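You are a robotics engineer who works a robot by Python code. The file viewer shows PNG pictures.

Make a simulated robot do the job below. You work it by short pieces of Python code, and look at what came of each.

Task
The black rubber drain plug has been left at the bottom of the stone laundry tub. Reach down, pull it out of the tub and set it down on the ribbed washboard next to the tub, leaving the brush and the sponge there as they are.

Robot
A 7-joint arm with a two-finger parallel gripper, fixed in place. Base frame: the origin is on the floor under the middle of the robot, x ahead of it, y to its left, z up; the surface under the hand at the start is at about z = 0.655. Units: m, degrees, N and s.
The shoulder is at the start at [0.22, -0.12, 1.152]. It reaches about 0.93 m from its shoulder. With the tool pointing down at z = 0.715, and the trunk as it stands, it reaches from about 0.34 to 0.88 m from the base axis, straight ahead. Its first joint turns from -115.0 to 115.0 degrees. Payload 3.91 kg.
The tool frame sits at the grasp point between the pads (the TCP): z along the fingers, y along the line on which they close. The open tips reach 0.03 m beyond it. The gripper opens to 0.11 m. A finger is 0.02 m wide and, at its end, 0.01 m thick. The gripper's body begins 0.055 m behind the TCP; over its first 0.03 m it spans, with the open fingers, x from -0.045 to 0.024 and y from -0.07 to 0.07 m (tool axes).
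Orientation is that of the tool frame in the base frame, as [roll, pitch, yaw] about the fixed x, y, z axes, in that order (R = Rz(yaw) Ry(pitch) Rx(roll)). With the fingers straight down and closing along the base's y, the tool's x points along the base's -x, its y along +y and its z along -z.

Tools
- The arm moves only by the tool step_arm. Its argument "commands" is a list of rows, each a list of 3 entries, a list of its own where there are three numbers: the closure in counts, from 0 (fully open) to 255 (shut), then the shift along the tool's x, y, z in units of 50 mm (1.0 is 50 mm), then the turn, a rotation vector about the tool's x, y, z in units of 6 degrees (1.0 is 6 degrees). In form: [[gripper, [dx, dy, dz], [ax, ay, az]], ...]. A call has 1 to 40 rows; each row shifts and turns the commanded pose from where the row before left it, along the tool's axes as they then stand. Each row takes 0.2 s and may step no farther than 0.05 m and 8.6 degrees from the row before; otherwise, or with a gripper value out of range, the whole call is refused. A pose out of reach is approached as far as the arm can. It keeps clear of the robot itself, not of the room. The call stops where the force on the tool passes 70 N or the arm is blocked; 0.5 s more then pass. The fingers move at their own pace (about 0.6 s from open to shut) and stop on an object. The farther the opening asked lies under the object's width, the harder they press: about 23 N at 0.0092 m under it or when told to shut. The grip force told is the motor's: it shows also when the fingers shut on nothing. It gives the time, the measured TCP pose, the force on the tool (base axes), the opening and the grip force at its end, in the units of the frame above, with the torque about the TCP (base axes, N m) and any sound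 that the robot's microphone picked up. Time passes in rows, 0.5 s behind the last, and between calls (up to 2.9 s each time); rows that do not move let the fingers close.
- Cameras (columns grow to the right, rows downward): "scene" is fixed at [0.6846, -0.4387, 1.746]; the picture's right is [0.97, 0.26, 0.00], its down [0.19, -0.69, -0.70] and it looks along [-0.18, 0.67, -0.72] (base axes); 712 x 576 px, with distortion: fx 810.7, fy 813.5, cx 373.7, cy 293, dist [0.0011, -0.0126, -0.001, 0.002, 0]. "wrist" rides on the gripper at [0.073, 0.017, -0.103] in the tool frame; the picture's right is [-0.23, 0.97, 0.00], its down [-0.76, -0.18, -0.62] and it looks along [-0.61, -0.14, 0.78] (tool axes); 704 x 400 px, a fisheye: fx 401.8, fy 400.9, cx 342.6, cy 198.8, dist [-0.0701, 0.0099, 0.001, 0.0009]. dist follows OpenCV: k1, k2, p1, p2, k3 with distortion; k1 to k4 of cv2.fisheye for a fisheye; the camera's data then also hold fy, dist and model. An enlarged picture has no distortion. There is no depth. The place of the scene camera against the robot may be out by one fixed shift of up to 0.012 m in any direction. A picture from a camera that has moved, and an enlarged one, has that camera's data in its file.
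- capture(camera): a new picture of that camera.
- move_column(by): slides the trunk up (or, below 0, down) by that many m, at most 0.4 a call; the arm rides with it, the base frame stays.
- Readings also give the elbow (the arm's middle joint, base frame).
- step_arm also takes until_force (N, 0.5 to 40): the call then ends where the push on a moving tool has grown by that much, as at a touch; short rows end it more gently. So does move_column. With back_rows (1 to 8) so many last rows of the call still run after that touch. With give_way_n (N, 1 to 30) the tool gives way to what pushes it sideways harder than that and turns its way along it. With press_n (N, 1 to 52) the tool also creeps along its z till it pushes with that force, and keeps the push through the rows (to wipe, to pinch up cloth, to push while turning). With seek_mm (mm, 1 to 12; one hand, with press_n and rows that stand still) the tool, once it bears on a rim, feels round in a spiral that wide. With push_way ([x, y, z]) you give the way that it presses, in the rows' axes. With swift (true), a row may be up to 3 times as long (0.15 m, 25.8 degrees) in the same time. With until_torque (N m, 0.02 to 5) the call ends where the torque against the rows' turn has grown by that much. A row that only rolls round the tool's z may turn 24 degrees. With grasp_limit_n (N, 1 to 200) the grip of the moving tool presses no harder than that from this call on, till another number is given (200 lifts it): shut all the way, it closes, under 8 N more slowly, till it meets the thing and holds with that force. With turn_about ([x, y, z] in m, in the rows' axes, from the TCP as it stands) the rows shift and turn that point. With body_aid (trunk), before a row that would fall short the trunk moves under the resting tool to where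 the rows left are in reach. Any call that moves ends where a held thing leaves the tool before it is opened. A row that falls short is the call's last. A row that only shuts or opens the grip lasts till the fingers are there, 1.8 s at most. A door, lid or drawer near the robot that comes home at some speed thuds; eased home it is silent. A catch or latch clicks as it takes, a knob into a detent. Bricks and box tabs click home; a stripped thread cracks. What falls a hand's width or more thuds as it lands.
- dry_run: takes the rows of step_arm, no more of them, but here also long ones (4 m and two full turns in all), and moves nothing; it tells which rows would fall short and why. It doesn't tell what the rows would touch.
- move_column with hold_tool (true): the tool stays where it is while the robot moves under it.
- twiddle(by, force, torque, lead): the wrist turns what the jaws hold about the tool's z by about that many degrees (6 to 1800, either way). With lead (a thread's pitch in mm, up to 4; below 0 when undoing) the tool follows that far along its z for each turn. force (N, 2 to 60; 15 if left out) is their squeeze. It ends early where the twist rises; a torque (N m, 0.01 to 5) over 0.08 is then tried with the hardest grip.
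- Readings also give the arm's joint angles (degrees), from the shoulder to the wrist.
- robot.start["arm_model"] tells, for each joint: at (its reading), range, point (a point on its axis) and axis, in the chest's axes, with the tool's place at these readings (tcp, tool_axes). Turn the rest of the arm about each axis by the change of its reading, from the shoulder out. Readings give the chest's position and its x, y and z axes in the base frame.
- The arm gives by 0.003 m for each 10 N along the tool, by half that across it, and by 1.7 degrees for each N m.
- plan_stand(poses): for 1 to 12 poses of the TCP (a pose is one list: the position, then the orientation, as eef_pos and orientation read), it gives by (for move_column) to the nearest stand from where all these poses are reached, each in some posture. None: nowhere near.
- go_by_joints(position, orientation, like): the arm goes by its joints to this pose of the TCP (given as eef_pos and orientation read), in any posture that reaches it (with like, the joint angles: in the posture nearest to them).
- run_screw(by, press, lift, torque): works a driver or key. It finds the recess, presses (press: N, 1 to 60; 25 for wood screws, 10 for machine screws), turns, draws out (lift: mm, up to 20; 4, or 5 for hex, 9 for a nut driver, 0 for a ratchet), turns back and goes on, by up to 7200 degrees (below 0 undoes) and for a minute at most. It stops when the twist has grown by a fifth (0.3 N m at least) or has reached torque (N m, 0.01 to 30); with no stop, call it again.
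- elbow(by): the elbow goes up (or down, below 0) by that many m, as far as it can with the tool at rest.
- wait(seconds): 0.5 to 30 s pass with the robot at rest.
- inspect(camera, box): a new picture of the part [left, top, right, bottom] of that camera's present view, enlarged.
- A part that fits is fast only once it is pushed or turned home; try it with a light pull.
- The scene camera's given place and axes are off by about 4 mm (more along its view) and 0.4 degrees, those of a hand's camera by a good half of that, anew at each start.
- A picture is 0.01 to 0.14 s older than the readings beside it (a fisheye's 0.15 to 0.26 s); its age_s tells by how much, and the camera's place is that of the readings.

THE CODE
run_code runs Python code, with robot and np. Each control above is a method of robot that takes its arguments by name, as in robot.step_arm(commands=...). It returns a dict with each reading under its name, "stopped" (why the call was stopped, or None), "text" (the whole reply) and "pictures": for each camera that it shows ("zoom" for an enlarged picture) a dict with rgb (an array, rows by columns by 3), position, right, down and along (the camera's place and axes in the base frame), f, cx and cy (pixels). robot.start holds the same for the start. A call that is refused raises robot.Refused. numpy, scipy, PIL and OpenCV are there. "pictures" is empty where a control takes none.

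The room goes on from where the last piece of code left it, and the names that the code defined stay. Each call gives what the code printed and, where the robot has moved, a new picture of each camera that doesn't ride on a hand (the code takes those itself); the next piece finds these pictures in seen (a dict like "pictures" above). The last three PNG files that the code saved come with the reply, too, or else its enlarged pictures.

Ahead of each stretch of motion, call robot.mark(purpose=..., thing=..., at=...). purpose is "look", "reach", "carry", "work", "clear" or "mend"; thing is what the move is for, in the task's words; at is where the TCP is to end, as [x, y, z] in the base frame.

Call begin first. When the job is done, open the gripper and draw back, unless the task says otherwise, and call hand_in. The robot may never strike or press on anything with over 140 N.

Request:
begin()

```text
The code runs in /workdir/runs/start0.
clock: 0.0
eef_pos: [0.2956, 0.4705, 1.0995]
orientation: [-180.0, -0.2, -179.9]
wrist_force: [-0.2, 0.8, -0.2]
moment: [0.01, -0.01, 0.01]
finger_gap: 0.1102
finger_force: 0.1
joint angles: [-74.0, 40.6, 14.5, 76.1, -10.4, 64.5, 89.6]
elbow: [0.2846, 0.1506, 1.4194]
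trunk travel left (down, up): [-0.727, 0.263]
chest position: [0.2211, 0.0011, 1.151]
chest axes: [[1.0, 0.0004, -0.0005], [-0.0004, 1.0, -0.0003], [0.0005, 0.0003, 1.0]]
at 0 s; pictures: scene
```

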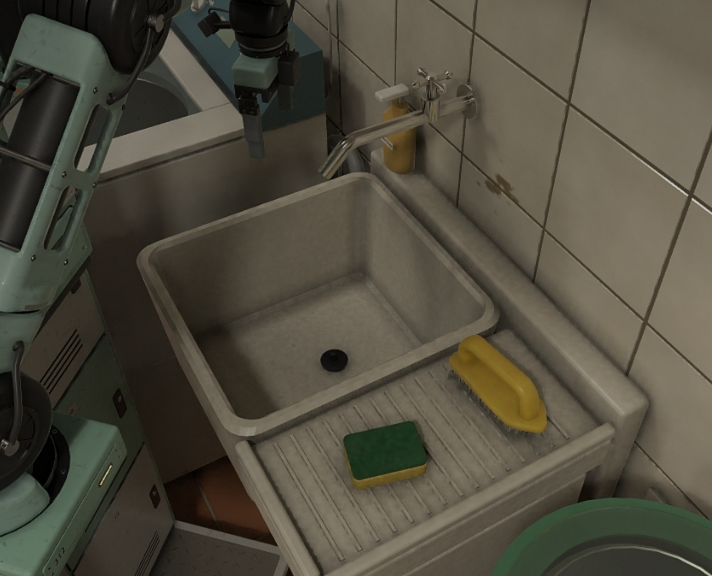

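```python
import numpy as np, cv2
from PIL import Image
print(robot.start.keys())
print(robot.start['arm_model'])
s=robot.start['pictures']['scene']
print({k:v for k,v in s.items() if k!='rgb'})
w=robot.capture(camera='wrist')
print(w['text'])
w0=w['pictures']['wrist']
print({k:v for k,v in w0.items() if k!='rgb'})
Image.fromarray(w0['rgb']).save('w0.png')
z=robot.inspect(camera='scene',box=[294,325,374,395])
z0=z['pictures']['zoom']
print({k:v for k,v in z0.items() if k!='rgb'}, z0['rgb'].shape)
Image.fromarray(z0['rgb']).save('z0.png')
z=robot.inspect(camera='scene',box=[120,50,660,576])
z1=z['pictures']['zoom']
print({k:v for k,v in z1.items() if k!='rgb'}, z1['rgb'].shape)
Image.fromarray(z1['rgb']).save('z1.png')
```

```text
dict_keys(['stopped', 'text', 'clock', 'eef_pos', 'orientation', 'wrist_force', 'moment', 'finger_gap', 'finger_force', 'joint angles', 'elbow', 'trunk travel left (down, up)', 'chest position', 'chest axes', 'pictures', 'arm_model'])
{'at': [-74.03, 40.64, 14.54, 76.1, -10.43, 64.54, 89.64], 'range': [[-112.0, 112.0], [-18.0, 155.0], [-147.0, 147.0], [2.0, 147.0], [-164.0, 164.0], [-115.0, 115.0], [-172.0, 172.0]], 'point': [[-0.0006, -0.1204, -0.0997], [-0.0006, -0.1204, 0.0003], [0.0198, -0.0487, 0.0872], [0.0661, 0.1479, 0.266], [0.0737, 0.2618, 0.2533], [0.0749, 0.4696, 0.1545], [0.0749, 0.4696, 0.0845]], 'axis': [[0.0005, 0.0003, -1.0], [-0.9614, 0.2752, -0.0004], [0.1788, 0.6259, 0.7591], [-0.9831, 0.0832, 0.163], [0.0052, 0.9031, -0.4295], [-1.0, 0.0055, -0.0006], [0.0006, 0.0005, -1.0]], 'slides': [False, False, False, False, False, False, False], 'tcp': [0.075, 0.4697, -0.0505], 'tool_axes': [[-1.0, -0.0007, -0.0006], [-0.0007, 1.0, 0.0005], [0.0006, 0.0005, -1.0]]}
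{'position': array([ 0.6846, -0.4387,  1.746 ]), 'right': array([0.9654, 0.2609, 0.    ]), 'down': array([ 0.1872, -0.6924, -0.6968]), 'along': array([-0.1818,  0.6727, -0.7173]), 'f': 810.7, 'cx': 373.7, 'cy': 293.0, 'fy': 813.5, 'dist': array([ 0.0011, -0.0126, -0.001 ,  0.002 ,  0.    ]), 'model': 'radial', 'age_s': 0.043}
taken
{'position': array([0.2222, 0.4872, 1.2016]), 'right': array([2.247e-01, 9.744e-01, 9.000e-04]), 'down': array([ 0.7623, -0.1764,  0.6227]), 'along': array([ 0.6069, -0.1393, -0.7825]), 'f': 401.8, 'cx': 342.6, 'cy': 198.8, 'fy': 400.9, 'dist': array([-0.0701,  0.0099,  0.001 ,  0.0009]), 'model': 'fisheye', 'age_s': 0.245}
{'position': array([ 0.6846, -0.4387,  1.746 ]), 'right': array([0.9654, 0.2609, 0.    ]), 'down': array([ 0.1872, -0.6924, -0.6968]), 'along': array([-0.1818,  0.6727, -0.7173]), 'f': 6703.8, 'cx': 684.7, 'cy': -263.7, 'age_s': 0.043} (577, 712, 3)
{'position': array([ 0.6846, -0.4387,  1.746 ]), 'right': array([0.9654, 0.2609, 0.    ]), 'down': array([ 0.1872, -0.6924, -0.6968]), 'along': array([-0.1818,  0.6727, -0.7173]), 'f': 891.4, 'cx': 338.7, 'cy': 266.2, 'age_s': 0.043} (577, 712, 3)
at 0 s; pictures: w0.png, z0.png, z1.png
```

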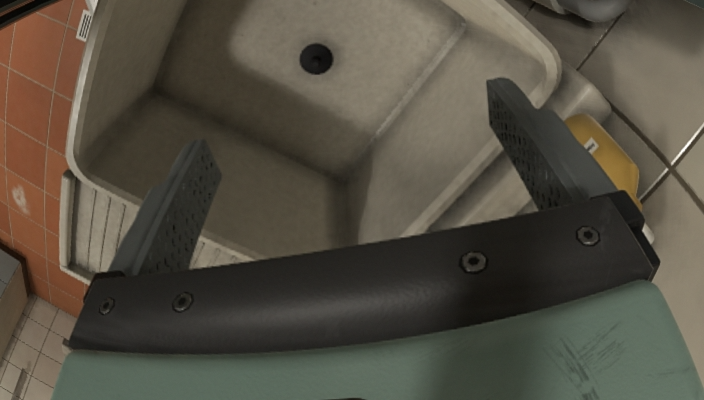

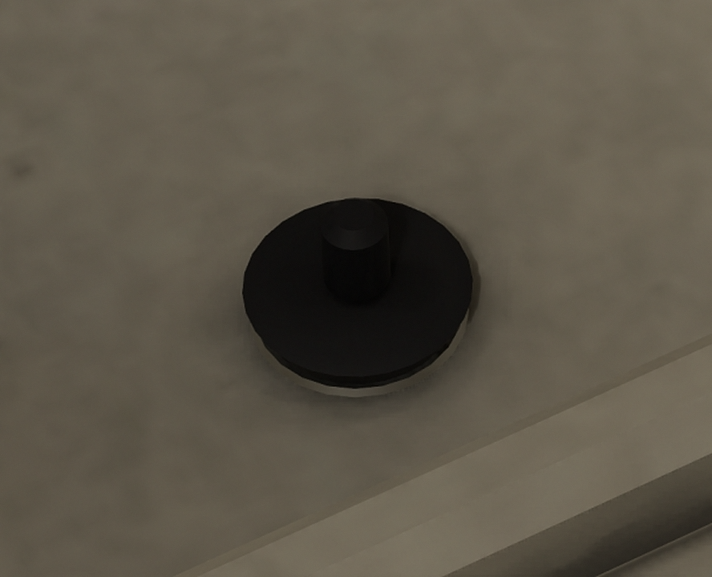

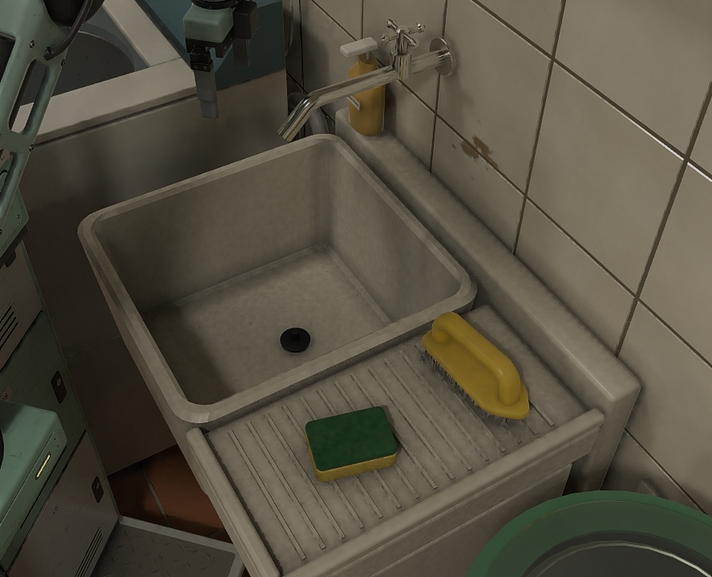

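```python
z=robot.inspect(camera='wrist',box=[276,30,356,90])
zw=z['pictures']['zoom']
print({k:v for k,v in zw.items() if k!='rgb'}, zw['rgb'].shape)
def gam(im,g=0.5): return (255*(im/255.)**g).astype(np.uint8)
Image.fromarray(gam(zw['rgb'])).save('zw.png')
Image.fromarray(gam(z0['rgb'])).save('z0.png')
Image.fromarray(gam(w0['rgb'],0.7)).resize((1408,800),Image.LANCZOS).save('w0.png')
```

```text
{'position': array([0.2222, 0.4872, 1.2016]), 'right': array([2.247e-01, 9.744e-01, 9.000e-04]), 'down': array([ 0.7623, -0.1764,  0.6227]), 'along': array([ 0.6069, -0.1393, -0.7825]), 'f': 2626.2, 'cx': 541.9, 'cy': 1322.8, 'age_s': 0.245} (704, 704, 3)
at 0 s; pictures: zw.png, z0.png, w0.png
```

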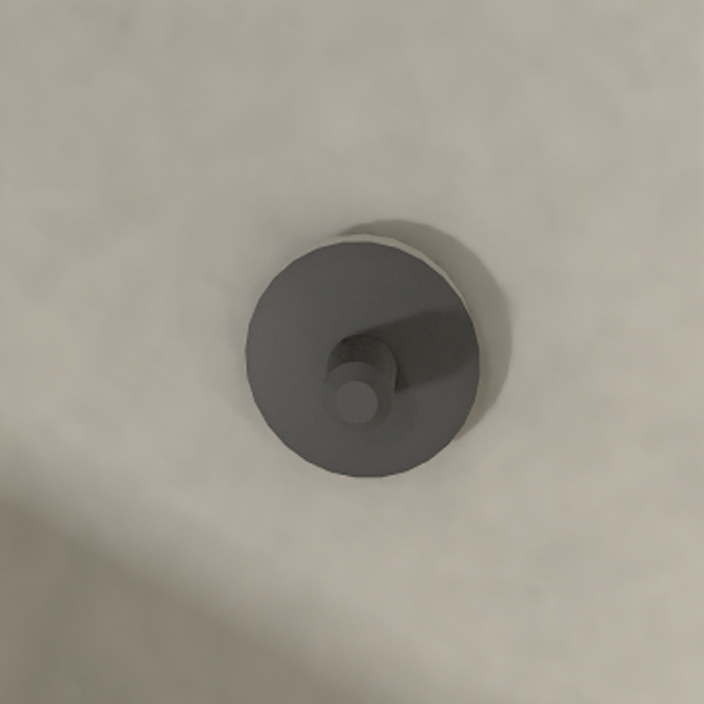

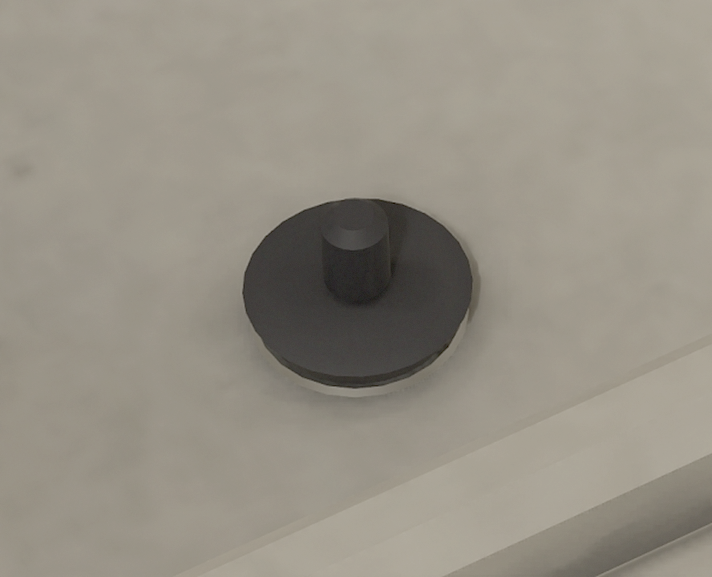

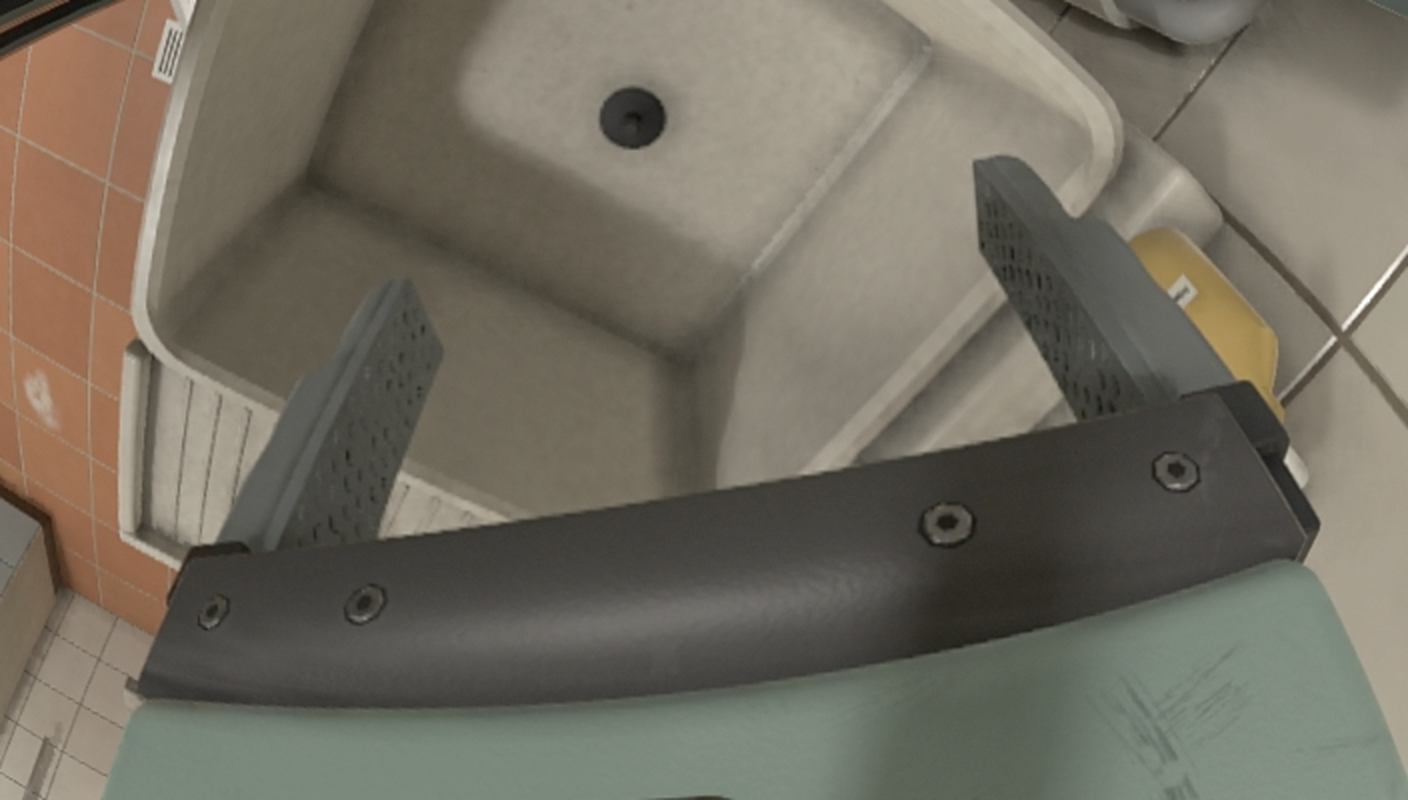

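```python
def ray(c,u,v):
    fy=c.get('fy',c['f'])
    K=np.array([[c['f'],0,c['cx']],[0,fy,c['cy']],[0,0,1.]])
    p=np.array([[[u,v]]],float)
    m=c.get('model')
    if m=='fisheye': x,y=cv2.fisheye.undistortPoints(p,K,np.array(c['dist'],float))[0,0]
    elif m: x,y=cv2.undistortPoints(p,K,np.array(c['dist'],float))[0,0]
    else: x,y=(u-c['cx'])/c['f'],(v-c['cy'])/fy
    d=x*np.array(c['right'])+y*np.array(c['down'])+np.array(c['along'])
    return np.array(c['position'],float),d/np.linalg.norm(d)
def tri(*rs):
    A=np.zeros((3,3));b=np.zeros(3)
    for o,d in rs:
        M=np.eye(3)-np.outer(d,d);A+=M;b+=M@o
    p=np.linalg.solve(A,b)
    return p,[round(float(np.linalg.norm(np.cross(p-o,d))),4) for o,d in rs]
def onz(c,u,v,z):
    o,d=ray(c,u,v);return o+d*(z-o[2])/d[2]
def proj(c,P):
    q=np.array(P,float)-c['position']; q=np.array([q@c['right'],q@c['down'],q@c['along']])
    fy=c.get('fy',c['f']);K=np.array([[c['f'],0,c['cx']],[0,fy,c['cy']],[0,0,1.]])
    m=c.get('model')
    if m=='fisheye': return cv2.fisheye.projectPoints(q.reshape(1,1,3),np.zeros(3),np.zeros(3),K,np.array(c['dist'],float))[0][0,0]
    return cv2.projectPoints(q.reshape(1,3),np.zeros(3),np.zeros(3),K,np.array(c['dist'],float) if m else np.zeros(5))[0][0,0]
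np.set_printoptions(precision=4,suppress=True)
top=tri(ray(z0,354.5,215),ray(zw,356.5,402));print('knob top',top)
disc=tri(ray(z0,357.5,287.5),ray(zw,363,359));print('disc',disc)
D=disc[0]
for c,a,b in((z0,(243,287),(472,287)),(zw,(246,359),(480,359))):
    print('dia',np.linalg.norm(onz(c,*a,D[2])-onz(c,*b,D[2])))
print('knob dia',np.linalg.norm(onz(z0,322,230,top[0][2])-onz(z0,388,230,top[0][2])))
print('floor corner far-right', tri(ray(s,363,273),ray(w0,931/2,47/2)))
print('rim corner near left', tri(ray(s,243,428),ray(w0,150/2,335/2)))
print('rim corner far right', tri(ray(s,360,175),ray(w0,1110/2,130/2)))
print('board left corner', tri(ray(s,243,443),ray(w0,133/2,345/2)))
```

```text
knob top (array([0.3875, 0.4098, 0.6824]), [0.003, 0.003])
disc (array([0.3871, 0.41  , 0.6584]), [0.003, 0.003])
dia 0.047967706542405675
dia 0.04786420592154488
knob dia 0.013624637546765215
floor corner far-right (array([0.375 , 0.63  , 0.6562]), [0.0006, 0.0006])
rim corner near left (array([0.361 , 0.1109, 0.8596]), [0.0028, 0.0028])
rim corner far right (array([0.3642, 0.6624, 0.8665]), [0.0032, 0.0032])
board left corner (array([0.3664, 0.0893, 0.8576]), [0.0002, 0.0002])
at 0 s; pictures: none, as the robot has not moved
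```

```python
for n,p in dict(L=(141,260),F=(360,173),R=(499,316),N=(243,434)).items(): print('rim',n,onz(s,*p,0.865))
for n,p in dict(a=(252,445),b=(505,331),c=(603,428),d=(325,572),sp1=(344,452),sp2=(416,438),sp3=(426,472),sp4=(356,490),br1=(450,378),br2=(512,432),br3=(548,425),br4=(478,352)).items(): print('board',n,onz(s,*p,0.85))
print('wall-ish ledge', onz(s,642,395,0.9),onz(s,420,175,0.9))
for zz in (0.95,1.0,1.05,1.1,1.15): print(zz,'spout tip',onz(s,326,174,zz),'bend',onz(s,346,140,zz),'flange',onz(s,468,101,zz),'handle',onz(s,434,78,zz))
z=robot.inspect(camera='scene',box=[190,0,500,200]);z2=z['pictures']['zoom'];Image.fromarray(gam(z2['rgb'],0.7)).save('z2.png')
z=robot.inspect(camera='scene',box=[230,320,630,576]);z3=z['pictures']['zoom'];Image.fromarray(gam(z3['rgb'],0.7)).save('z3.png')
print({k:v for k,v in z2.items() if k!='rgb'})
print(proj(s,robot.start['eef_pos']),proj(z2,robot.start['eef_pos']))
```

```text
rim L [0.0876 0.3613 0.865 ]
rim F [0.361  0.6657 0.865 ]
rim R [0.6518 0.3902 0.865 ]
rim N [0.3638 0.0977 0.865 ]
board a [0.376 0.094 0.85 ]
board b [0.6645 0.3769 0.85  ]
board c [0.8157 0.2406 0.85  ]
board d [ 0.5199 -0.0461  0.85  ]
board sp1 [0.495  0.1152 0.85  ]
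board sp2 [0.5801 0.1606 0.85  ]
board sp3 [0.6039 0.114  0.85  ]
board sp4 [0.5252 0.066  0.85  ]
board br1 [0.6036 0.2699 0.85  ]
board br2 [0.7004 0.2029 0.85  ]
board br3 [0.7449 0.2264 0.85  ]
board br4 [0.6331 0.3268 0.85  ]
wall-ish ledge [0.8535 0.2679 0.9   ] [0.4734 0.6429 0.9   ]
0.95 spout tip [0.3405 0.5425 0.95  ] bend [0.3451 0.6392 0.95  ] flange [0.5207 0.808  0.95  ] handle [0.4464 0.867  0.95  ]
1.0 spout tip [0.3621 0.4809 1.    ] bend [0.3665 0.5715 1.    ] flange [0.531  0.7297 1.    ] handle [0.4613 0.7849 1.    ]
1.05 spout tip [0.3837 0.4193 1.05  ] bend [0.3878 0.5038 1.05  ] flange [0.5413 0.6514 1.05  ] handle [0.4763 0.7029 1.05  ]
1.1 spout tip [0.4053 0.3576 1.1   ] bend [0.4091 0.4361 1.1   ] flange [0.5516 0.5731 1.1   ] handle [0.4913 0.6209 1.1   ]
1.15 spout tip [0.427 0.296 1.15 ] bend [0.4304 0.3684 1.15  ] flange [0.5619 0.4948 1.15  ] handle [0.5062 0.5389 1.15  ]
{'position': array([ 0.6846, -0.4387,  1.746 ]), 'right': array([0.9654, 0.2609, 0.    ]), 'down': array([ 0.1872, -0.6924, -0.6968]), 'along': array([-0.1818,  0.6727, -0.7173]), 'f': 1860.8, 'cx': 422.3, 'cy': 704.3, 'age_s': 0.043}
[275.9533 114.1723] [197.7027 295.3567]
at 0 s; pictures: z2.png, z3.png
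```

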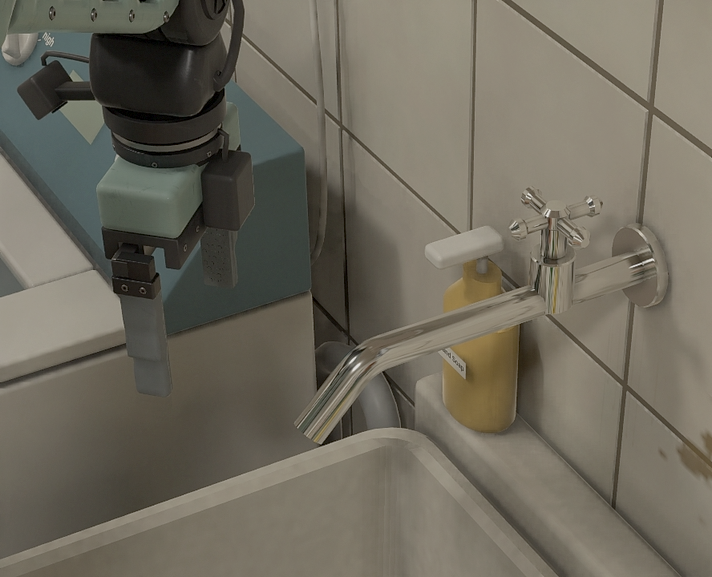

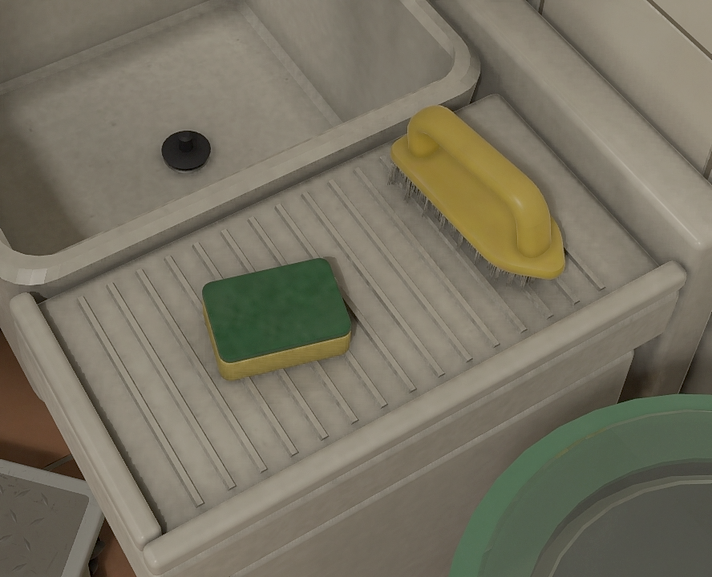

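```python
from scipy.spatial.transform import Rotation as Rot, Slerp
from scipy.optimize import least_squares
AM=robot.start['arm_model']; CH=np.array(robot.start['chest position']); CA=np.array(robot.start['chest axes']).T
def fk(q,ch=None):
    ch=CH if ch is None else ch
    R=np.eye(3);t=np.zeros(3);pts=[]
    for i in range(7):
        p=np.array(AM['point'][i]);a=np.array(AM['axis'][i]);a/=np.linalg.norm(a)
        pts.append(R@p+t)
        Ri=Rot.from_rotvec(a*np.radians(q[i]-AM['at'][i])).as_matrix()
        t=R@(p-Ri@p)+t;R=R@Ri
    return CA@(R@np.array(AM['tcp'])+t)+ch, CA@R@np.array(AM['tool_axes']).T, np.array(pts)@CA.T+ch
def ik(P,Rm,q0,ch=None):
    def f(q):
        p,R,_=fk(q,ch);return np.r_[(p-P)*100,Rot.from_matrix(R@Rm.T).as_rotvec()*30,np.radians(q-q0)*0.1]
    return least_squares(f,q0).x
A_=np.array([0.725,-0.689,0]);A_/=np.linalg.norm(A_);N_=np.array([-A_[1],A_[0],0]);Z_=np.array([0,0,1.])
def toolR(tilt,xdir):
    xdir=np.array(xdir,float);xdir/=np.linalg.norm(xdir);t=np.radians(tilt)
    z=-Z_*np.cos(t)-xdir*np.sin(t); x=xdir*np.cos(t)-Z_*np.sin(t)
    return np.c_[x,np.cross(z,x),z]
def onplane(c,u,v,n,d0):
    o,d=ray(c,u,v);return o+d*(d0-o@n)/(d@n)
for a0 in (-0.01,0.0,0.01):
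    print(a0,[onplane(z2,*p,A_,a0) for p in ((310,433),(365,358),(552,292),(640,265),(555,207))])
SP=[onplane(z2,*p,A_,0.0) for p in ((310,433),(365,358),(552,292),(640,265))]
SPP=np.vstack([np.linspace(SP[i],SP[i+1],15) for i in range(3)])
def segd(P,a,b):
    t=np.clip((P-a)@(b-a)/((b-a)@(b-a)),0,1);return np.linalg.norm(P-a-np.outer(t,b-a),axis=1).min()
q0=np.array(robot.start['joint angles'])
for tilt in (0,10,15,20,25):
    Rg=toolR(tilt,-N_); P=np.array([0.387,0.41,0.667])-0.03*Rg[:,2]
    q=ik(P,Rg,q0);p,R,pts=fk(q)
    print(tilt,q.round(0),'wrist',pts[5],'elbow',pts[3],'spout-forearm axis',round(segd(SPP,pts[5],pts[4]),3))
for n,p in dict(fl=(312/2,183/2),fr=(690/2,360/2),far=(931/2,47/2)).items():
    P=onz(w0,*p,0.655);print(n,P,(P-D)@A_,(P-D)@N_)
for n,p in dict(front_in=(160/2,240/2),front_in2=(200/2,50/2),side_in=(250/2,385/2),side_in2=(480/2,490/2),back_in=(900/2,380/2),far_in=(1020/2,45/2)).items():
    P=onz(w0,*p,0.865);print(n,P,(P-D)@A_,(P-D)@N_)
```

```text
-0.01 [array([0.3827, 0.4172, 1.0507]), array([0.41  , 0.4459, 1.0909]), array([0.5031, 0.5439, 1.0909]), array([0.55  , 0.5932, 1.0878]), array([0.5021, 0.5428, 1.1512])]
0.0 [array([0.3864, 0.4066, 1.0593]), array([0.4134, 0.435 , 1.099 ]), array([0.5053, 0.5317, 1.099 ]), array([0.5517, 0.5805, 1.0959]), array([0.5043, 0.5307, 1.1586])]
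0.01 [array([0.3901, 0.396 , 1.0679]), array([0.4168, 0.424 , 1.1071]), array([0.5076, 0.5196, 1.1071]), array([0.5533, 0.5677, 1.1041]), array([0.5066, 0.5185, 1.1659])]
0 [-62.  79.  16.  78. -35.  28.  51.] wrist [0.387 0.41  0.902] elbow [0.3891 0.2233 1.1868] spout-forearm axis 0.071
10 [-72.  76.   3.  87. -40.  11.  65.] wrist [0.3589 0.3804 0.8984] elbow [0.333  0.2428 1.2089] spout-forearm axis 0.081
15 [-81.  76.  -7.  90. -35.   2.  68.] wrist [0.3451 0.3659 0.894 ] elbow [0.2845 0.2542 1.21  ] spout-forearm axis 0.101
20 [-89.  77. -16.  93. -25.  -6.  67.] wrist [0.3317 0.3518 0.8878] elbow [0.2376 0.2604 1.2022] spout-forearm axis 0.127
25 [-96.  79. -22.  96. -17. -12.  65.] wrist [0.3186 0.338  0.88  ] elbow [0.1973 0.2616 1.1889] spout-forearm axis 0.154
fl [0.3664 0.15   0.655 ] 0.1640916114776754 -0.2026827015451471
fr [0.6077 0.4029 0.655 ] 0.16478690104181037 0.1468126506052337
far [0.3758 0.6307 0.655 ] -0.16019667885716993 0.15219454515321654
front_in [0.3074 0.167  0.865 ] 0.10962172402656209 -0.23107012272154062
front_in2 [0.2209 0.2473 0.865 ] -0.008400104250271344 -0.23244792683847165
side_in [0.4149 0.1746 0.865 ] 0.18225245807179188 -0.15148223195099716
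side_in2 [0.5254 0.289  0.865 ] 0.18365188619662537 0.007567155531182364
back_in [0.4976 0.5434 0.865 ] -0.011816220114130702 0.17283093999174912
far_in [0.32   0.6188 0.865 ] -0.19255173678876053 0.10513605184860368
at 0 s; pictures: none, as the robot has not moved
```

```python
def pose(r): return np.array(r['eef_pos']),Rot.from_euler('xyz',r['orientation'],degrees=True).as_matrix()
def bez(pts,t):
    pts=[np.array(p,float) for p in pts]
    while len(pts)>1: pts=[(1-t)*a+t*b for a,b in zip(pts[:-1],pts[1:])]
    return pts[0]
def path(ctrl,R0,R1,n,rot=(0,1)):
    sl=Slerp([0,1],Rot.from_matrix([R0,R1]));out=[]
    ts=np.linspace(0,1,400);PP=np.array([bez(ctrl,t) for t in ts]);L=np.r_[0,np.cumsum(np.linalg.norm(np.diff(PP,axis=0),axis=1))];L/=L[-1]
    for i in range(1,n+1):
        u=0.5-0.5*np.cos(np.pi*i/n);t=np.interp(u,L,ts)
        v=np.clip((u-rot[0])/(rot[1]-rot[0]),0,1)
        out.append((bez(ctrl,t),sl(v).as_matrix()))
    return out
def rows(p0,R0,pp,g):
    out=[];g=np.broadcast_to(g,len(pp))
    for (p,R),gi in zip(pp,g):
        out.append([int(round(gi)),[float(x) for x in R0.T@(p-p0)/0.05],[float(x) for x in np.degrees(Rot.from_matrix(R0.T@R).as_rotvec())/6]]);p0,R0=p,R
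    return out
def swivel(pts):
    S,E,W=pts[1],pts[3],pts[5];u=(W-S)/np.linalg.norm(W-S);e=E-S-u*((E-S)@u);up=Z_-u*u[2];up/=np.linalg.norm(up)
    return np.degrees(np.arctan2(e@np.cross(u,up),e@up))
def iks(P,Rm,q0,sw,ch=None):
    def f(q):
        p,R,pts=fk(q,ch);return np.r_[(p-P)*100,Rot.from_matrix(R@Rm.T).as_rotvec()*30,(swivel(pts)-sw)*0.1,np.radians(q-q0)*0.01]
    return least_squares(f,q0).x
p0,R0=pose(robot.start);print('swivel',swivel(fk(q0)[2]))
for yaw in (0,15,30):
  for tilt in (15,20):
    xd=[-np.cos(np.radians(yaw)),-np.sin(np.radians(yaw)),0]
    Rg=toolR(tilt,xd);G=np.array([0.387,0.41,0.667])-0.03*Rg[:,2];Pre=G-0.09*Rg[:,2]
    pp=path([p0,p0+[-0.005,-0.03,-0.13],Pre-0.1*Rg[:,2],Pre],R0,Rg,12,(0,0.7))+path([Pre,G],Rg,Rg,4)
    q=q0.copy();cl=[]
    for P,R in pp:
        q=ik(P,R,q);_,_,pts=fk(q);cl.append(min(segd(SPP,pts[5],pts[4]),segd(SPP,pts[5],P)))
    print(yaw,tilt,q.round(0),'sw',swivel(pts).round(0),np.round(cl,3))
    print('   ',[(sw,round(segd(SPP,*fk(iks(G,Rg,q,sw))[2][[5,4]]),3)) for sw in (-10,0,15,30,45)])
xd=[-np.cos(np.radians(15)),-np.sin(np.radians(15)),0];Rg=toolR(20,xd);G=np.array([0.387,0.41,0.667])-0.03*Rg[:,2];Pre=G-0.09*Rg[:,2]
pp=path([p0,p0+[-0.005,-0.03,-0.13],Pre-0.1*Rg[:,2],Pre],R0,Rg,14,(0,0.7))+path([Pre,G],Rg,Rg,4)
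print(robot.dry_run(commands=rows(p0,R0,pp,150))['text'])
```

```text
swivel 9.670653022737573
0 15 [-82.  78.  -5.  81. -28.  21. 107.] sw -6.0 [0.115 0.11  0.105 0.102 0.099 0.099 0.101 0.103 0.1   0.097 0.096 0.096
 0.095 0.095 0.097 0.098]
    [(-10, np.float64(0.104)), (0, np.float64(0.091)), (15, np.float64(0.078)), (30, np.float64(0.079)), (45, np.float64(0.093))]
0 20 [-87.  79.  -9.  81. -32.  22. 115.] sw -10.0 [0.115 0.11  0.106 0.105 0.106 0.112 0.122 0.131 0.13  0.127 0.125 0.125
 0.124 0.121 0.12  0.12 ]
    [(-10, np.float64(0.12)), (0, np.float64(0.105)), (15, np.float64(0.088)), (30, np.float64(0.083)), (45, np.float64(0.095))]
15 15 [-82.  77.  -6.  85. -34.  15.  98.] sw -6.0 [0.115 0.11  0.105 0.101 0.097 0.096 0.098 0.101 0.1   0.099 0.099 0.099
 0.099 0.099 0.1   0.101]
    [(-10, np.float64(0.105)), (0, np.float64(0.093)), (15, np.float64(0.083)), (30, np.float64(0.086)), (45, np.float64(0.102))]
15 20 [-88.  78. -12.  86. -38.  13. 108.] sw -13.0 [0.115 0.11  0.105 0.103 0.104 0.109 0.119 0.128 0.131 0.13  0.129 0.129
 0.128 0.127 0.126 0.126]
    [(-10, np.float64(0.122)), (0, np.float64(0.108)), (15, np.float64(0.093)), (30, np.float64(0.092)), (45, np.float64(0.105))]
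30 15 [-82.  76.  -6.  88. -39.   9.  89.] sw -7.0 [0.115 0.11  0.104 0.099 0.094 0.091 0.093 0.097 0.099 0.099 0.1   0.1
 0.1   0.101 0.101 0.102]
    [(-10, np.float64(0.105)), (0, np.float64(0.094)), (15, np.float64(0.087)), (30, np.float64(0.094)), (45, np.float64(0.111))]
30 20 [-90.  78. -15.  90. -41.   3.  99.] sw -17.0 [0.115 0.11  0.105 0.101 0.1   0.103 0.114 0.124 0.129 0.131 0.132 0.132
 0.132 0.131 0.131 0.131]
    [(-10, np.float64(0.121)), (0, np.float64(0.108)), (15, np.float64(0.097)), (30, np.float64(0.101)), (45, np.float64(0.117))]
every row is in reach
at 0 s; pictures: scene
```

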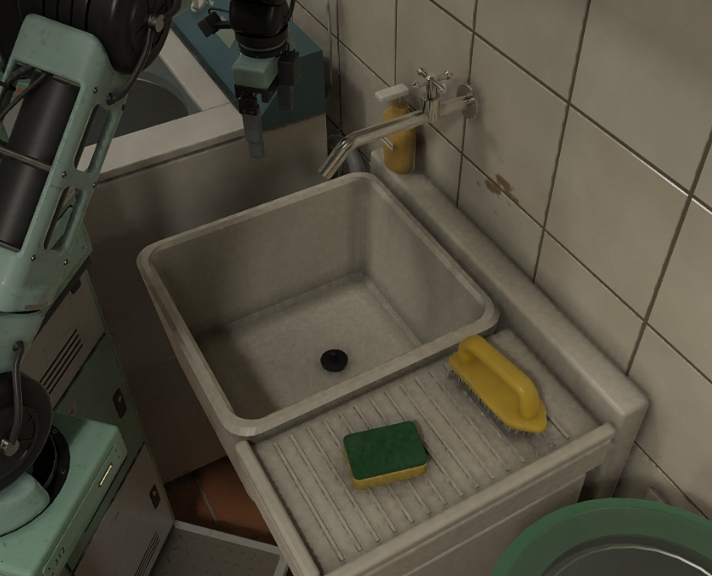

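```python
xd=[-np.cos(np.radians(15)),-np.sin(np.radians(15)),0];Rg=toolR(22,xd);G=np.array([0.387,0.41,0.667])-0.03*Rg[:,2];Pre=G-0.08*Rg[:,2]
pp=path([p0,p0+[-0.02,-0.045,-0.12],Pre-0.12*Rg[:,2],Pre],R0,Rg,16,(0,0.7))
HP=np.array([[x,y,z] for x in(-0.045,0.024) for y in(-0.07,0,0.07) for z in(-0.055,-0.085)]+[[-0.07,y,z] for y in (-0.025,0.025) for z in (-0.08,-0.13)])
CAM=np.array([0.08,0.017,-0.11])
def wallcl(P):
    if P[2]>0.9: return 9
    f=np.clip((P[2]-0.655)/0.21,0,1);a=(P-D)@A_;n=(P-D)@N_
    return min(a+0.16+0.03*f,0.164+0.02*f-a,n+0.203+0.029*f,0.15+0.02*f-n)
q=q0.copy();ok=True
for P,R in pp:
    q=ik(P,R,q);_,_,pts=fk(q)
    H=HP@R.T+P
    c=(min(segd(SPP,pts[5],pts[4]),segd(SPP,pts[5],P)),np.linalg.norm(H[:,None]-SPP[None],axis=2).min(),wallcl(P+R@CAM))
    print(P,np.round(c,3)); ok&=c[0]>0.105 and c[1]>0.045 and c[2]>0.06
print(ok)
if ok:
    robot.mark(purpose='reach',thing='black rubber drain plug',at=[float(x) for x in G])
    r=robot.step_arm(commands=rows(p0,R0,pp,np.minimum(np.arange(1,17)*20,160)))
    print(r['text'])
    w1=robot.capture(camera='wrist')['pictures']['wrist'];Image.fromarray(gam(w1['rgb'],0.7)).save('w1.png')
```

```text
[0.2951 0.4693 1.0964] [0.116 0.092 9.   ]
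[0.2937 0.4659 1.0872] [0.113 0.086 9.   ]
[0.2918 0.4602 1.0721] [0.109 0.078 9.   ]
[0.29   0.4527 1.0518] [0.107 0.07  9.   ]
[0.2891 0.4437 1.0269] [0.107 0.06  9.   ]
[0.2896 0.4338 0.9983] [0.109 0.049 9.   ]
[0.2922 0.4238 0.9672] [0.113 0.04  9.   ]
[0.2969 0.4146 0.9346] [0.119 0.05  9.   ]
[0.3037 0.407  0.9021] [0.128 0.058 9.   ]
[0.312  0.4016 0.8708] [0.139 0.071 9.   ]
[0.3208 0.3985 0.842 ] [0.142 0.088 9.   ]
[0.3293 0.3973 0.8169] [0.143 0.106 0.082]
[0.3367 0.3974 0.7965] [0.142 0.123 0.087]
[0.3424 0.3982 0.7814] [0.142 0.136 0.089]
[0.346  0.399  0.7721] [0.141 0.144 0.09 ]
[0.3472 0.3993 0.769 ] [0.141 0.147 0.09 ]
False
at 0 s; pictures: none, as the robot has not moved
```

```python
pp=path([p0,p0+[-0.04,-0.04,-0.11],Pre-0.12*Rg[:,2]+[-0.015,0,0],Pre],R0,Rg,16,(0,0.6))
q=q0.copy();ok=True;cs=[]
for P,R in pp:
    q=ik(P,R,q);_,_,pts=fk(q)
    H=HP@R.T+P
    c=(min(segd(SPP,pts[5],pts[4]),segd(SPP,pts[5],P)),np.linalg.norm(H[:,None]-SPP[None],axis=2).min(),wallcl(P+R@CAM))
    cs.append(c); ok&=c[0]>0.105 and c[1]>0.05 and c[2]>0.06
print(ok,np.min(cs,axis=0))
if ok:
    robot.mark(purpose='reach',thing='black rubber drain plug',at=[float(x) for x in G])
    r=robot.step_arm(commands=rows(p0,R0,pp,np.minimum(np.arange(1,17)*20,160)))
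    print(r['text'])
    w1=robot.capture(camera='wrist')['pictures']['wrist'];Image.fromarray(gam(w1['rgb'],0.7)).save('w1.png')
```

```text
True [0.1137 0.0554 0.0783]
clock: 4.7
eef_pos: [0.3474, 0.3983, 0.7698]
orientation: [-179.9, 21.9, -165.3]
wrist_force: [-0.2, 0.1, -0.1]
moment: [0.0, 0.0, 0.03]
finger_gap: 0.0412
finger_force: 0.0
joint angles: [-77.5, 66.4, 8.6, 96.6, -76.3, 28.8, 137.7]
elbow: [0.2953, 0.2393, 1.2709]
joints allow a turn about the tool's z of: [40.0, -310.0]
trunk travel left (down, up): [-0.727, 0.263]
chest position: [0.2211, 0.001, 1.1508]
chest axes: [[1.0, 0.0, -0.0006], [0.0, 1.0, -0.0004], [0.0006, 0.0004, 1.0]]
at 5 s; pictures: scene, w1.png
```

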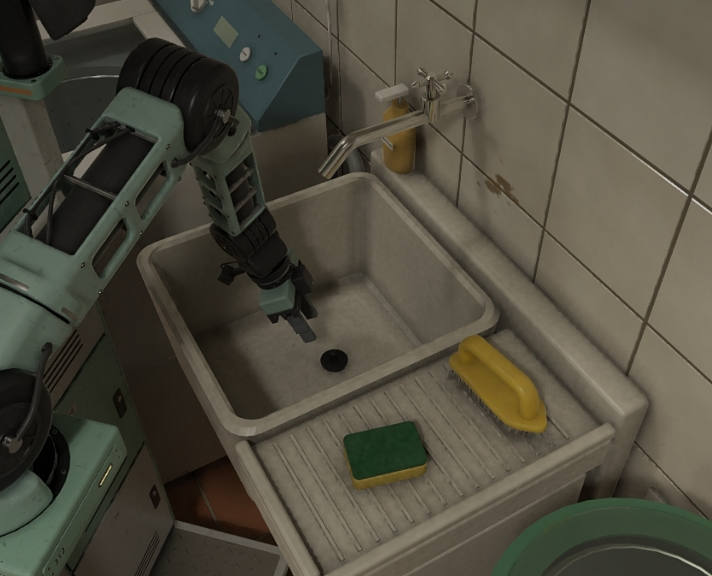

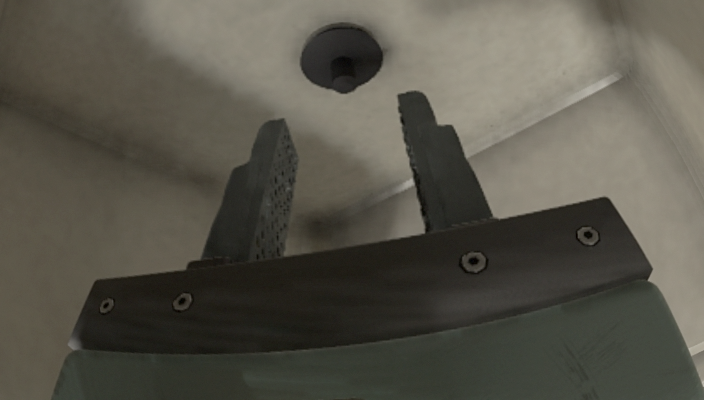

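```python
zw1=robot.inspect(camera='wrist',box=[285,5,400,110])['pictures']['zoom'];Image.fromarray(gam(zw1['rgb'],0.5)).save('zw1.png')
zs1=robot.inspect(camera='scene',box=[255,280,375,380])['pictures']['zoom'];Image.fromarray(gam(zs1['rgb'],0.5)).save('zs1.png')
zf1=robot.inspect(camera='wrist',box=[230,60,470,220])['pictures']['zoom']
p1,R1=pose(r)
im=gam(zf1['rgb'],0.5).copy();im2=gam(zs1['rgb'],0.5).copy()
for x in(-0.01,0.01):
    for y in(-0.0206,0.0206):
        for zz in (0,0.03):
            P=p1+R1@np.array([x,y,zz])
            cv2.circle(im,tuple(int(round(v)) for v in proj(zf1,P)),3,(255,0,0),-1)
            cv2.circle(im2,tuple(int(round(v)) for v in proj(zs1,P)),3,(255,0,0),-1)
Image.fromarray(im).save('zf1.png');Image.fromarray(im2).save('zs1.png')
print(proj(zw1,top[0]),proj(zw1,D))
```

```text
[374.0907 544.824 ] [354.5065 369.0002]
at 5 s; pictures: zw1.png, zf1.png, zs1.png
```

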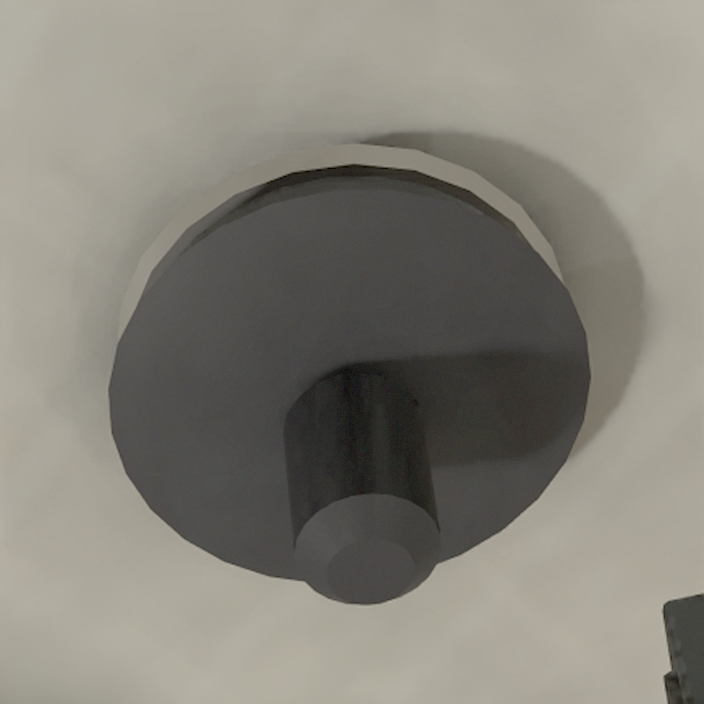

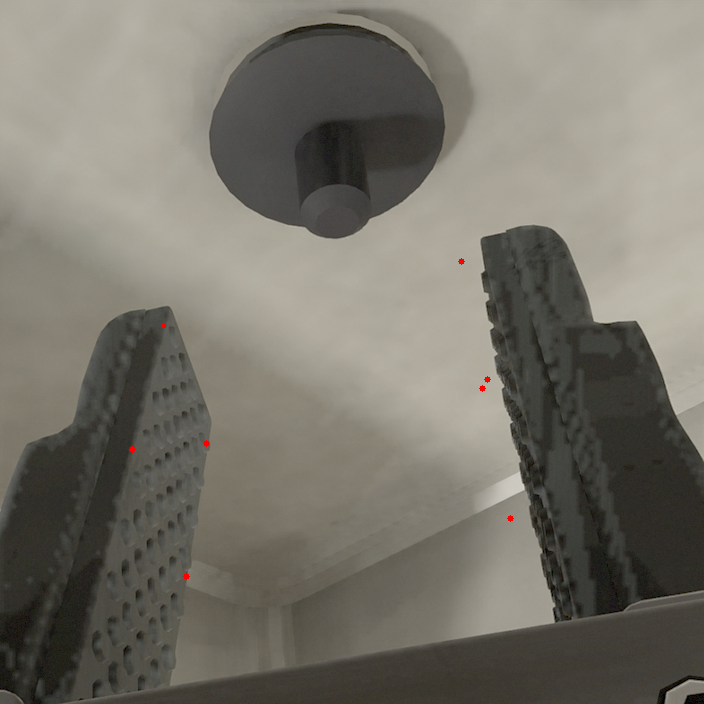

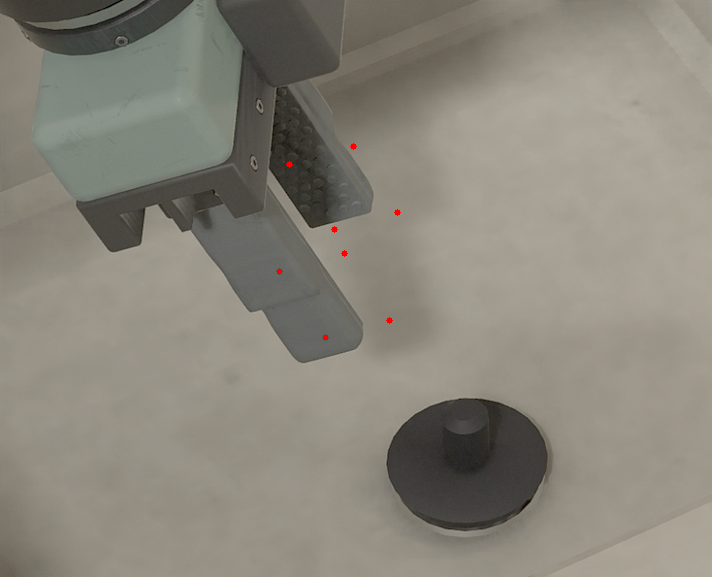

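```python
def shifted(c,dv):
    c=dict(c);c['position']=np.array(c['position'])+dv;return c
def resid(c,uv,P):
    o,d=ray(c,*uv);v=P-o;return v-d*(v@d)
tp=lambda x,y,z:p1+R1@np.array([x,y,z])
ds=np.mean([resid(zs1,(311,228),tp(0.01,0.0216,0.03)),resid(zs1,(372,211),tp(-0.01,0.0216,0.03))],axis=0);print('scene shift',ds)
dws=[resid(zf1,(170,306),tp(0.01,-0.0216,0.03)),resid(zf1,(211,422),tp(-0.01,-0.0216,0.03)),resid(zf1,(481,237),tp(0.01,0.0216,0.03))];print(np.array(dws));dw=np.mean(dws,axis=0);dwt=R1.T@dw;print(dwt)
for k in (0,1):
    a,b,c=shifted(z0,ds),shifted(zw,k*R0@dwt),shifted(zw1,k*dw)
    T=tri(ray(a,354.5,215),ray(b,356.5,402),ray(c,371,570));print(k,'top',T, tri(ray(a,354.5,215),ray(c,371,570)))
    Dd=tri(ray(a,357.5,287.5),ray(b,363,359),ray(c,350,386));print(k,'disc',Dd, tri(ray(a,357.5,287.5),ray(c,350,386)))
    edge=[(109,402),(122,462),(160,515),(212,555),(283,578),(455,556),(510,525),(555,480),(582,430),(591,378),(570,295),(120,335),(345,181),(460,205),(230,218)]
    for zz in (0.655,0.66,0.665,0.67):
        E=np.array([onz(c,*e,zz) for e in edge])[:,:2]
        sol=least_squares(lambda v:np.linalg.norm(E-v[:2],axis=1)-v[2],[0.39,0.41,0.024]);print(zz,sol.x,np.abs(sol.fun).max())
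```

```text
scene shift [ 0.0065  0.0024 -0.0002]
[[ 0.0017 -0.0021  0.0021]
 [ 0.0018 -0.0018  0.0026]
 [ 0.0022 -0.0016  0.0017]]
[-0.0021 -0.0023 -0.0015]
0 top (array([0.3911, 0.4106, 0.6813]), [0.0003, 0.0009, 0.0009]) (array([0.3914, 0.41  , 0.6818]), [0.0003, 0.0003])
0 disc (array([0.3906, 0.4108, 0.6568]), [0.0007, 0.0006, 0.001]) (array([0.3908, 0.4104, 0.6572]), [0.0007, 0.0007])
0.655 [0.3941 0.4103 0.0248] 0.0005394550712121866
0.66 [0.3899 0.4097 0.0241] 0.0005246838312858888
0.665 [0.3856 0.4091 0.0235] 0.0005099117600289964
0.67 [0.3814 0.4084 0.0228] 0.0004951407851482674
1 top (array([0.3923, 0.4085, 0.6843]), [0.0001, 0.0007, 0.0007]) (array([0.3923, 0.4079, 0.6848]), [0.0001, 0.0001])
1 disc (array([0.3918, 0.4087, 0.6599]), [0.0003, 0.0005, 0.0008]) (array([0.3917, 0.4082, 0.6603]), [0.0005, 0.0005])
0.655 [0.3978 0.4087 0.0251] 0.0005457655877577697
0.66 [0.3936 0.4081 0.0244] 0.0005309939754086258
0.665 [0.3894 0.4075 0.0238] 0.0005162228552959211
0.67 [0.3852 0.4069 0.0231] 0.000501450617015637
at 5 s; pictures: none, as the robot has not moved
```

```python
G=np.array([0.395,0.409,0.6675])-0.03*Rg[:,2]
robot.mark(purpose='reach',thing='black rubber drain plug',at=[float(x) for x in G])
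r=robot.step_arm(commands=rows(Pre,Rg,path([Pre,G-0.035*Rg[:,2],G],Rg,Rg,7),160))
print(G,r['text'])
zf2=robot.inspect(camera='wrist',box=[230,40,470,220])['pictures']['zoom'];Image.fromarray(gam(zf2['rgb'],0.5)).save('zf2.png')
zs2=robot.inspect(camera='scene',box=[275,290,395,390])['pictures']['zoom'];Image.fromarray(gam(zs2['rgb'],0.5)).save('zs2.png')
```

```text
[0.3841 0.4061 0.6953] clock: 6.6
eef_pos: [0.3843, 0.4053, 0.6973]
orientation: [-179.9, 21.9, -165.4]
wrist_force: [-0.2, -0.4, 0.6]
moment: [0.03, 0.0, 0.0]
finger_gap: 0.0412
finger_force: 0.1
joint angles: [-75.3, 77.3, 6.4, 86.2, -78.7, 26.1, 136.4]
elbow: [0.3101, 0.2494, 1.2012]
joints allow a turn about the tool's z of: [90.0, -310.0]
trunk travel left (down, up): [-0.727, 0.263]
chest position: [0.2205, 0.0002, 1.1523]
chest axes: [[1.0, 0.0, -0.0007], [0.0, 1.0, -0.0004], [0.0007, 0.0004, 1.0]]
at 7 s; pictures: scene, zf2.png, zs2.png
```

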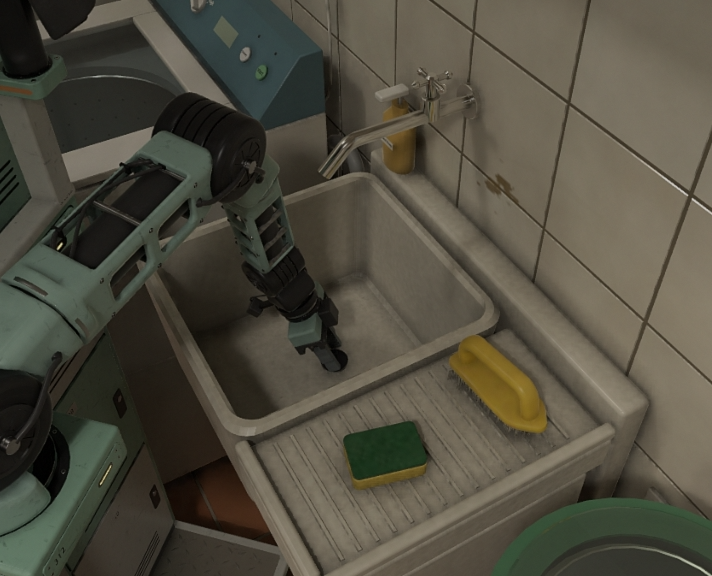

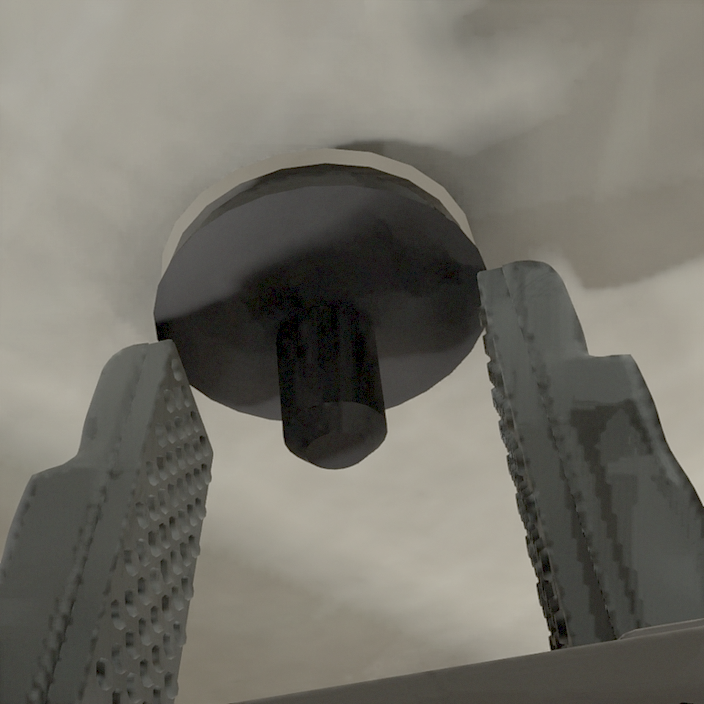

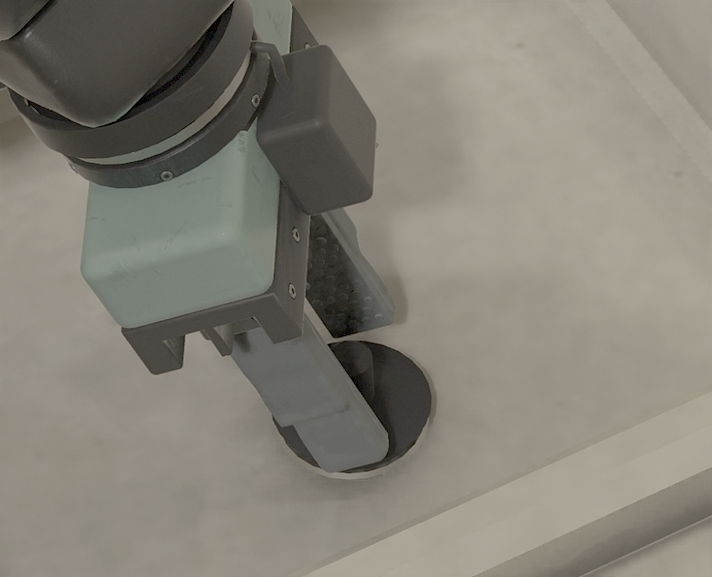

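```python
p2,R2=pose(r);c2=shifted(zf2,R2@dwt)
T2=tri(ray(shifted(z0,ds),354.5,215),ray(c2,338,450));print(T2,R2.T@(T2[0]-p2))
edge=[(154,318),(190,385),(235,410),(280,420),(390,406),(440,382),(475,342),(483,262),(165,275),(300,187)]
for zz in (0.655,0.658,0.66,0.663):
    E=np.array([onz(c2,*e,zz) for e in edge])[:,:2]
    sol=least_squares(lambda v:np.linalg.norm(E-v[:2],axis=1)-v[2],[0.39,0.41,0.024]);print(zz,sol.x,np.abs(sol.fun).max())
for x in (0.01,-0.01): print(p2+R2@[x,0,0.03], proj(shifted(zs2,ds),p2+R2@[x,0.0216,0.03]))
# lower rim of the disc and the light ring
for uv in ((325,163),(325,148)):
    print([ (zz,round(np.linalg.norm(onz(c2,*uv,zz)[:2]-[0.3923,0.4083]),4)) for zz in (0.648,0.651,0.654,0.657)])
```

```text
(array([0.3926, 0.4064, 0.686 ]), [0.0005, 0.0005]) [-0.0035 -0.001   0.0136]
0.655 [0.4011 0.4069 0.0255] 0.0003247484570440655
0.658 [0.3978 0.4066 0.0248] 0.0003160528159440075
0.66 [0.3956 0.4063 0.0244] 0.00031025551008672866
0.663 [0.3924 0.4059 0.0237] 0.0003015596549066843
[0.3862 0.4057 0.6657] [332.5622 339.5497]
[0.4041 0.4104 0.6732] [393.5214 323.8684]
[(0.648, np.float64(0.0146)), (0.651, np.float64(0.0171)), (0.654, np.float64(0.0196)), (0.657, np.float64(0.0221))]
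[(0.648, np.float64(0.0171)), (0.651, np.float64(0.0195)), (0.654, np.float64(0.022)), (0.657, np.float64(0.0244))]
at 7 s; pictures: none, as the robot has not moved
```

```python
r=robot.step_arm(commands=[[255,[0,0,0],[0,0,0]]])
print(r['text'])
pg,Rgm=pose(r)
if 0.008<r['finger_gap']<0.018:
    Up=G+[0,0,0.04]
    robot.mark(purpose='work',thing='black rubber drain plug',at=[float(x) for x in Up])
    r=robot.step_arm(commands=rows(G,Rg,path([G,Up],Rg,Rg,6),255))
    print(r['text'])
zf3=robot.inspect(camera='wrist',box=[230,40,470,220])['pictures']['zoom'];Image.fromarray(gam(zf3['rgb'],0.5)).save('zf3.png')
zs3=robot.inspect(camera='scene',box=[275,290,395,390])['pictures']['zoom'];Image.fromarray(gam(zs3['rgb'],0.5)).save('zs3.png')
```

```text
clock: 7.4
eef_pos: [0.3845, 0.4056, 0.6977]
orientation: [-179.8, 22.0, -164.8]
wrist_force: [0.0, -0.7, 1.8]
mean force: [0.14, 0.02, 0.49]
moment: [-0.05, -0.06, -0.01]
finger_gap: 0.0126
finger_force: 22.7
joint angles: [-75.4, 77.3, 6.2, 86.2, -78.9, 25.8, 136.2]
elbow: [0.3114, 0.2486, 1.1989]
joints allow a turn about the tool's z of: [90.0, -310.0]
trunk travel left (down, up): [-0.727, 0.263]
chest position: [0.2205, 0.0002, 1.1527]
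chest axes: [[1.0, 0.0, -0.0006], [0.0, 1.0, -0.0004], [0.0006, 0.0004, 1.0]]
clock: 9.1
eef_pos: [0.3853, 0.405, 0.7355]
orientation: [-179.9, 22.0, -164.8]
wrist_force: [-0.4, 0.2, -0.2]
moment: [0.0, 0.01, -0.02]
finger_gap: 0.0126
finger_force: 22.5
joint angles: [-74.8, 71.8, 7.0, 90.7, -77.1, 26.5, 134.3]
elbow: [0.3111, 0.2428, 1.2339]
joints allow a turn about the tool's z of: [90.0, -310.0]
trunk travel left (down, up): [-0.727, 0.263]
chest position: [0.2205, 0.0003, 1.1526]
chest axes: [[1.0, 0.0, -0.0006], [0.0, 1.0, -0.0004], [0.0006, 0.0004, 1.0]]
at 9 s; pictures: scene, zf3.png, zs3.png
```

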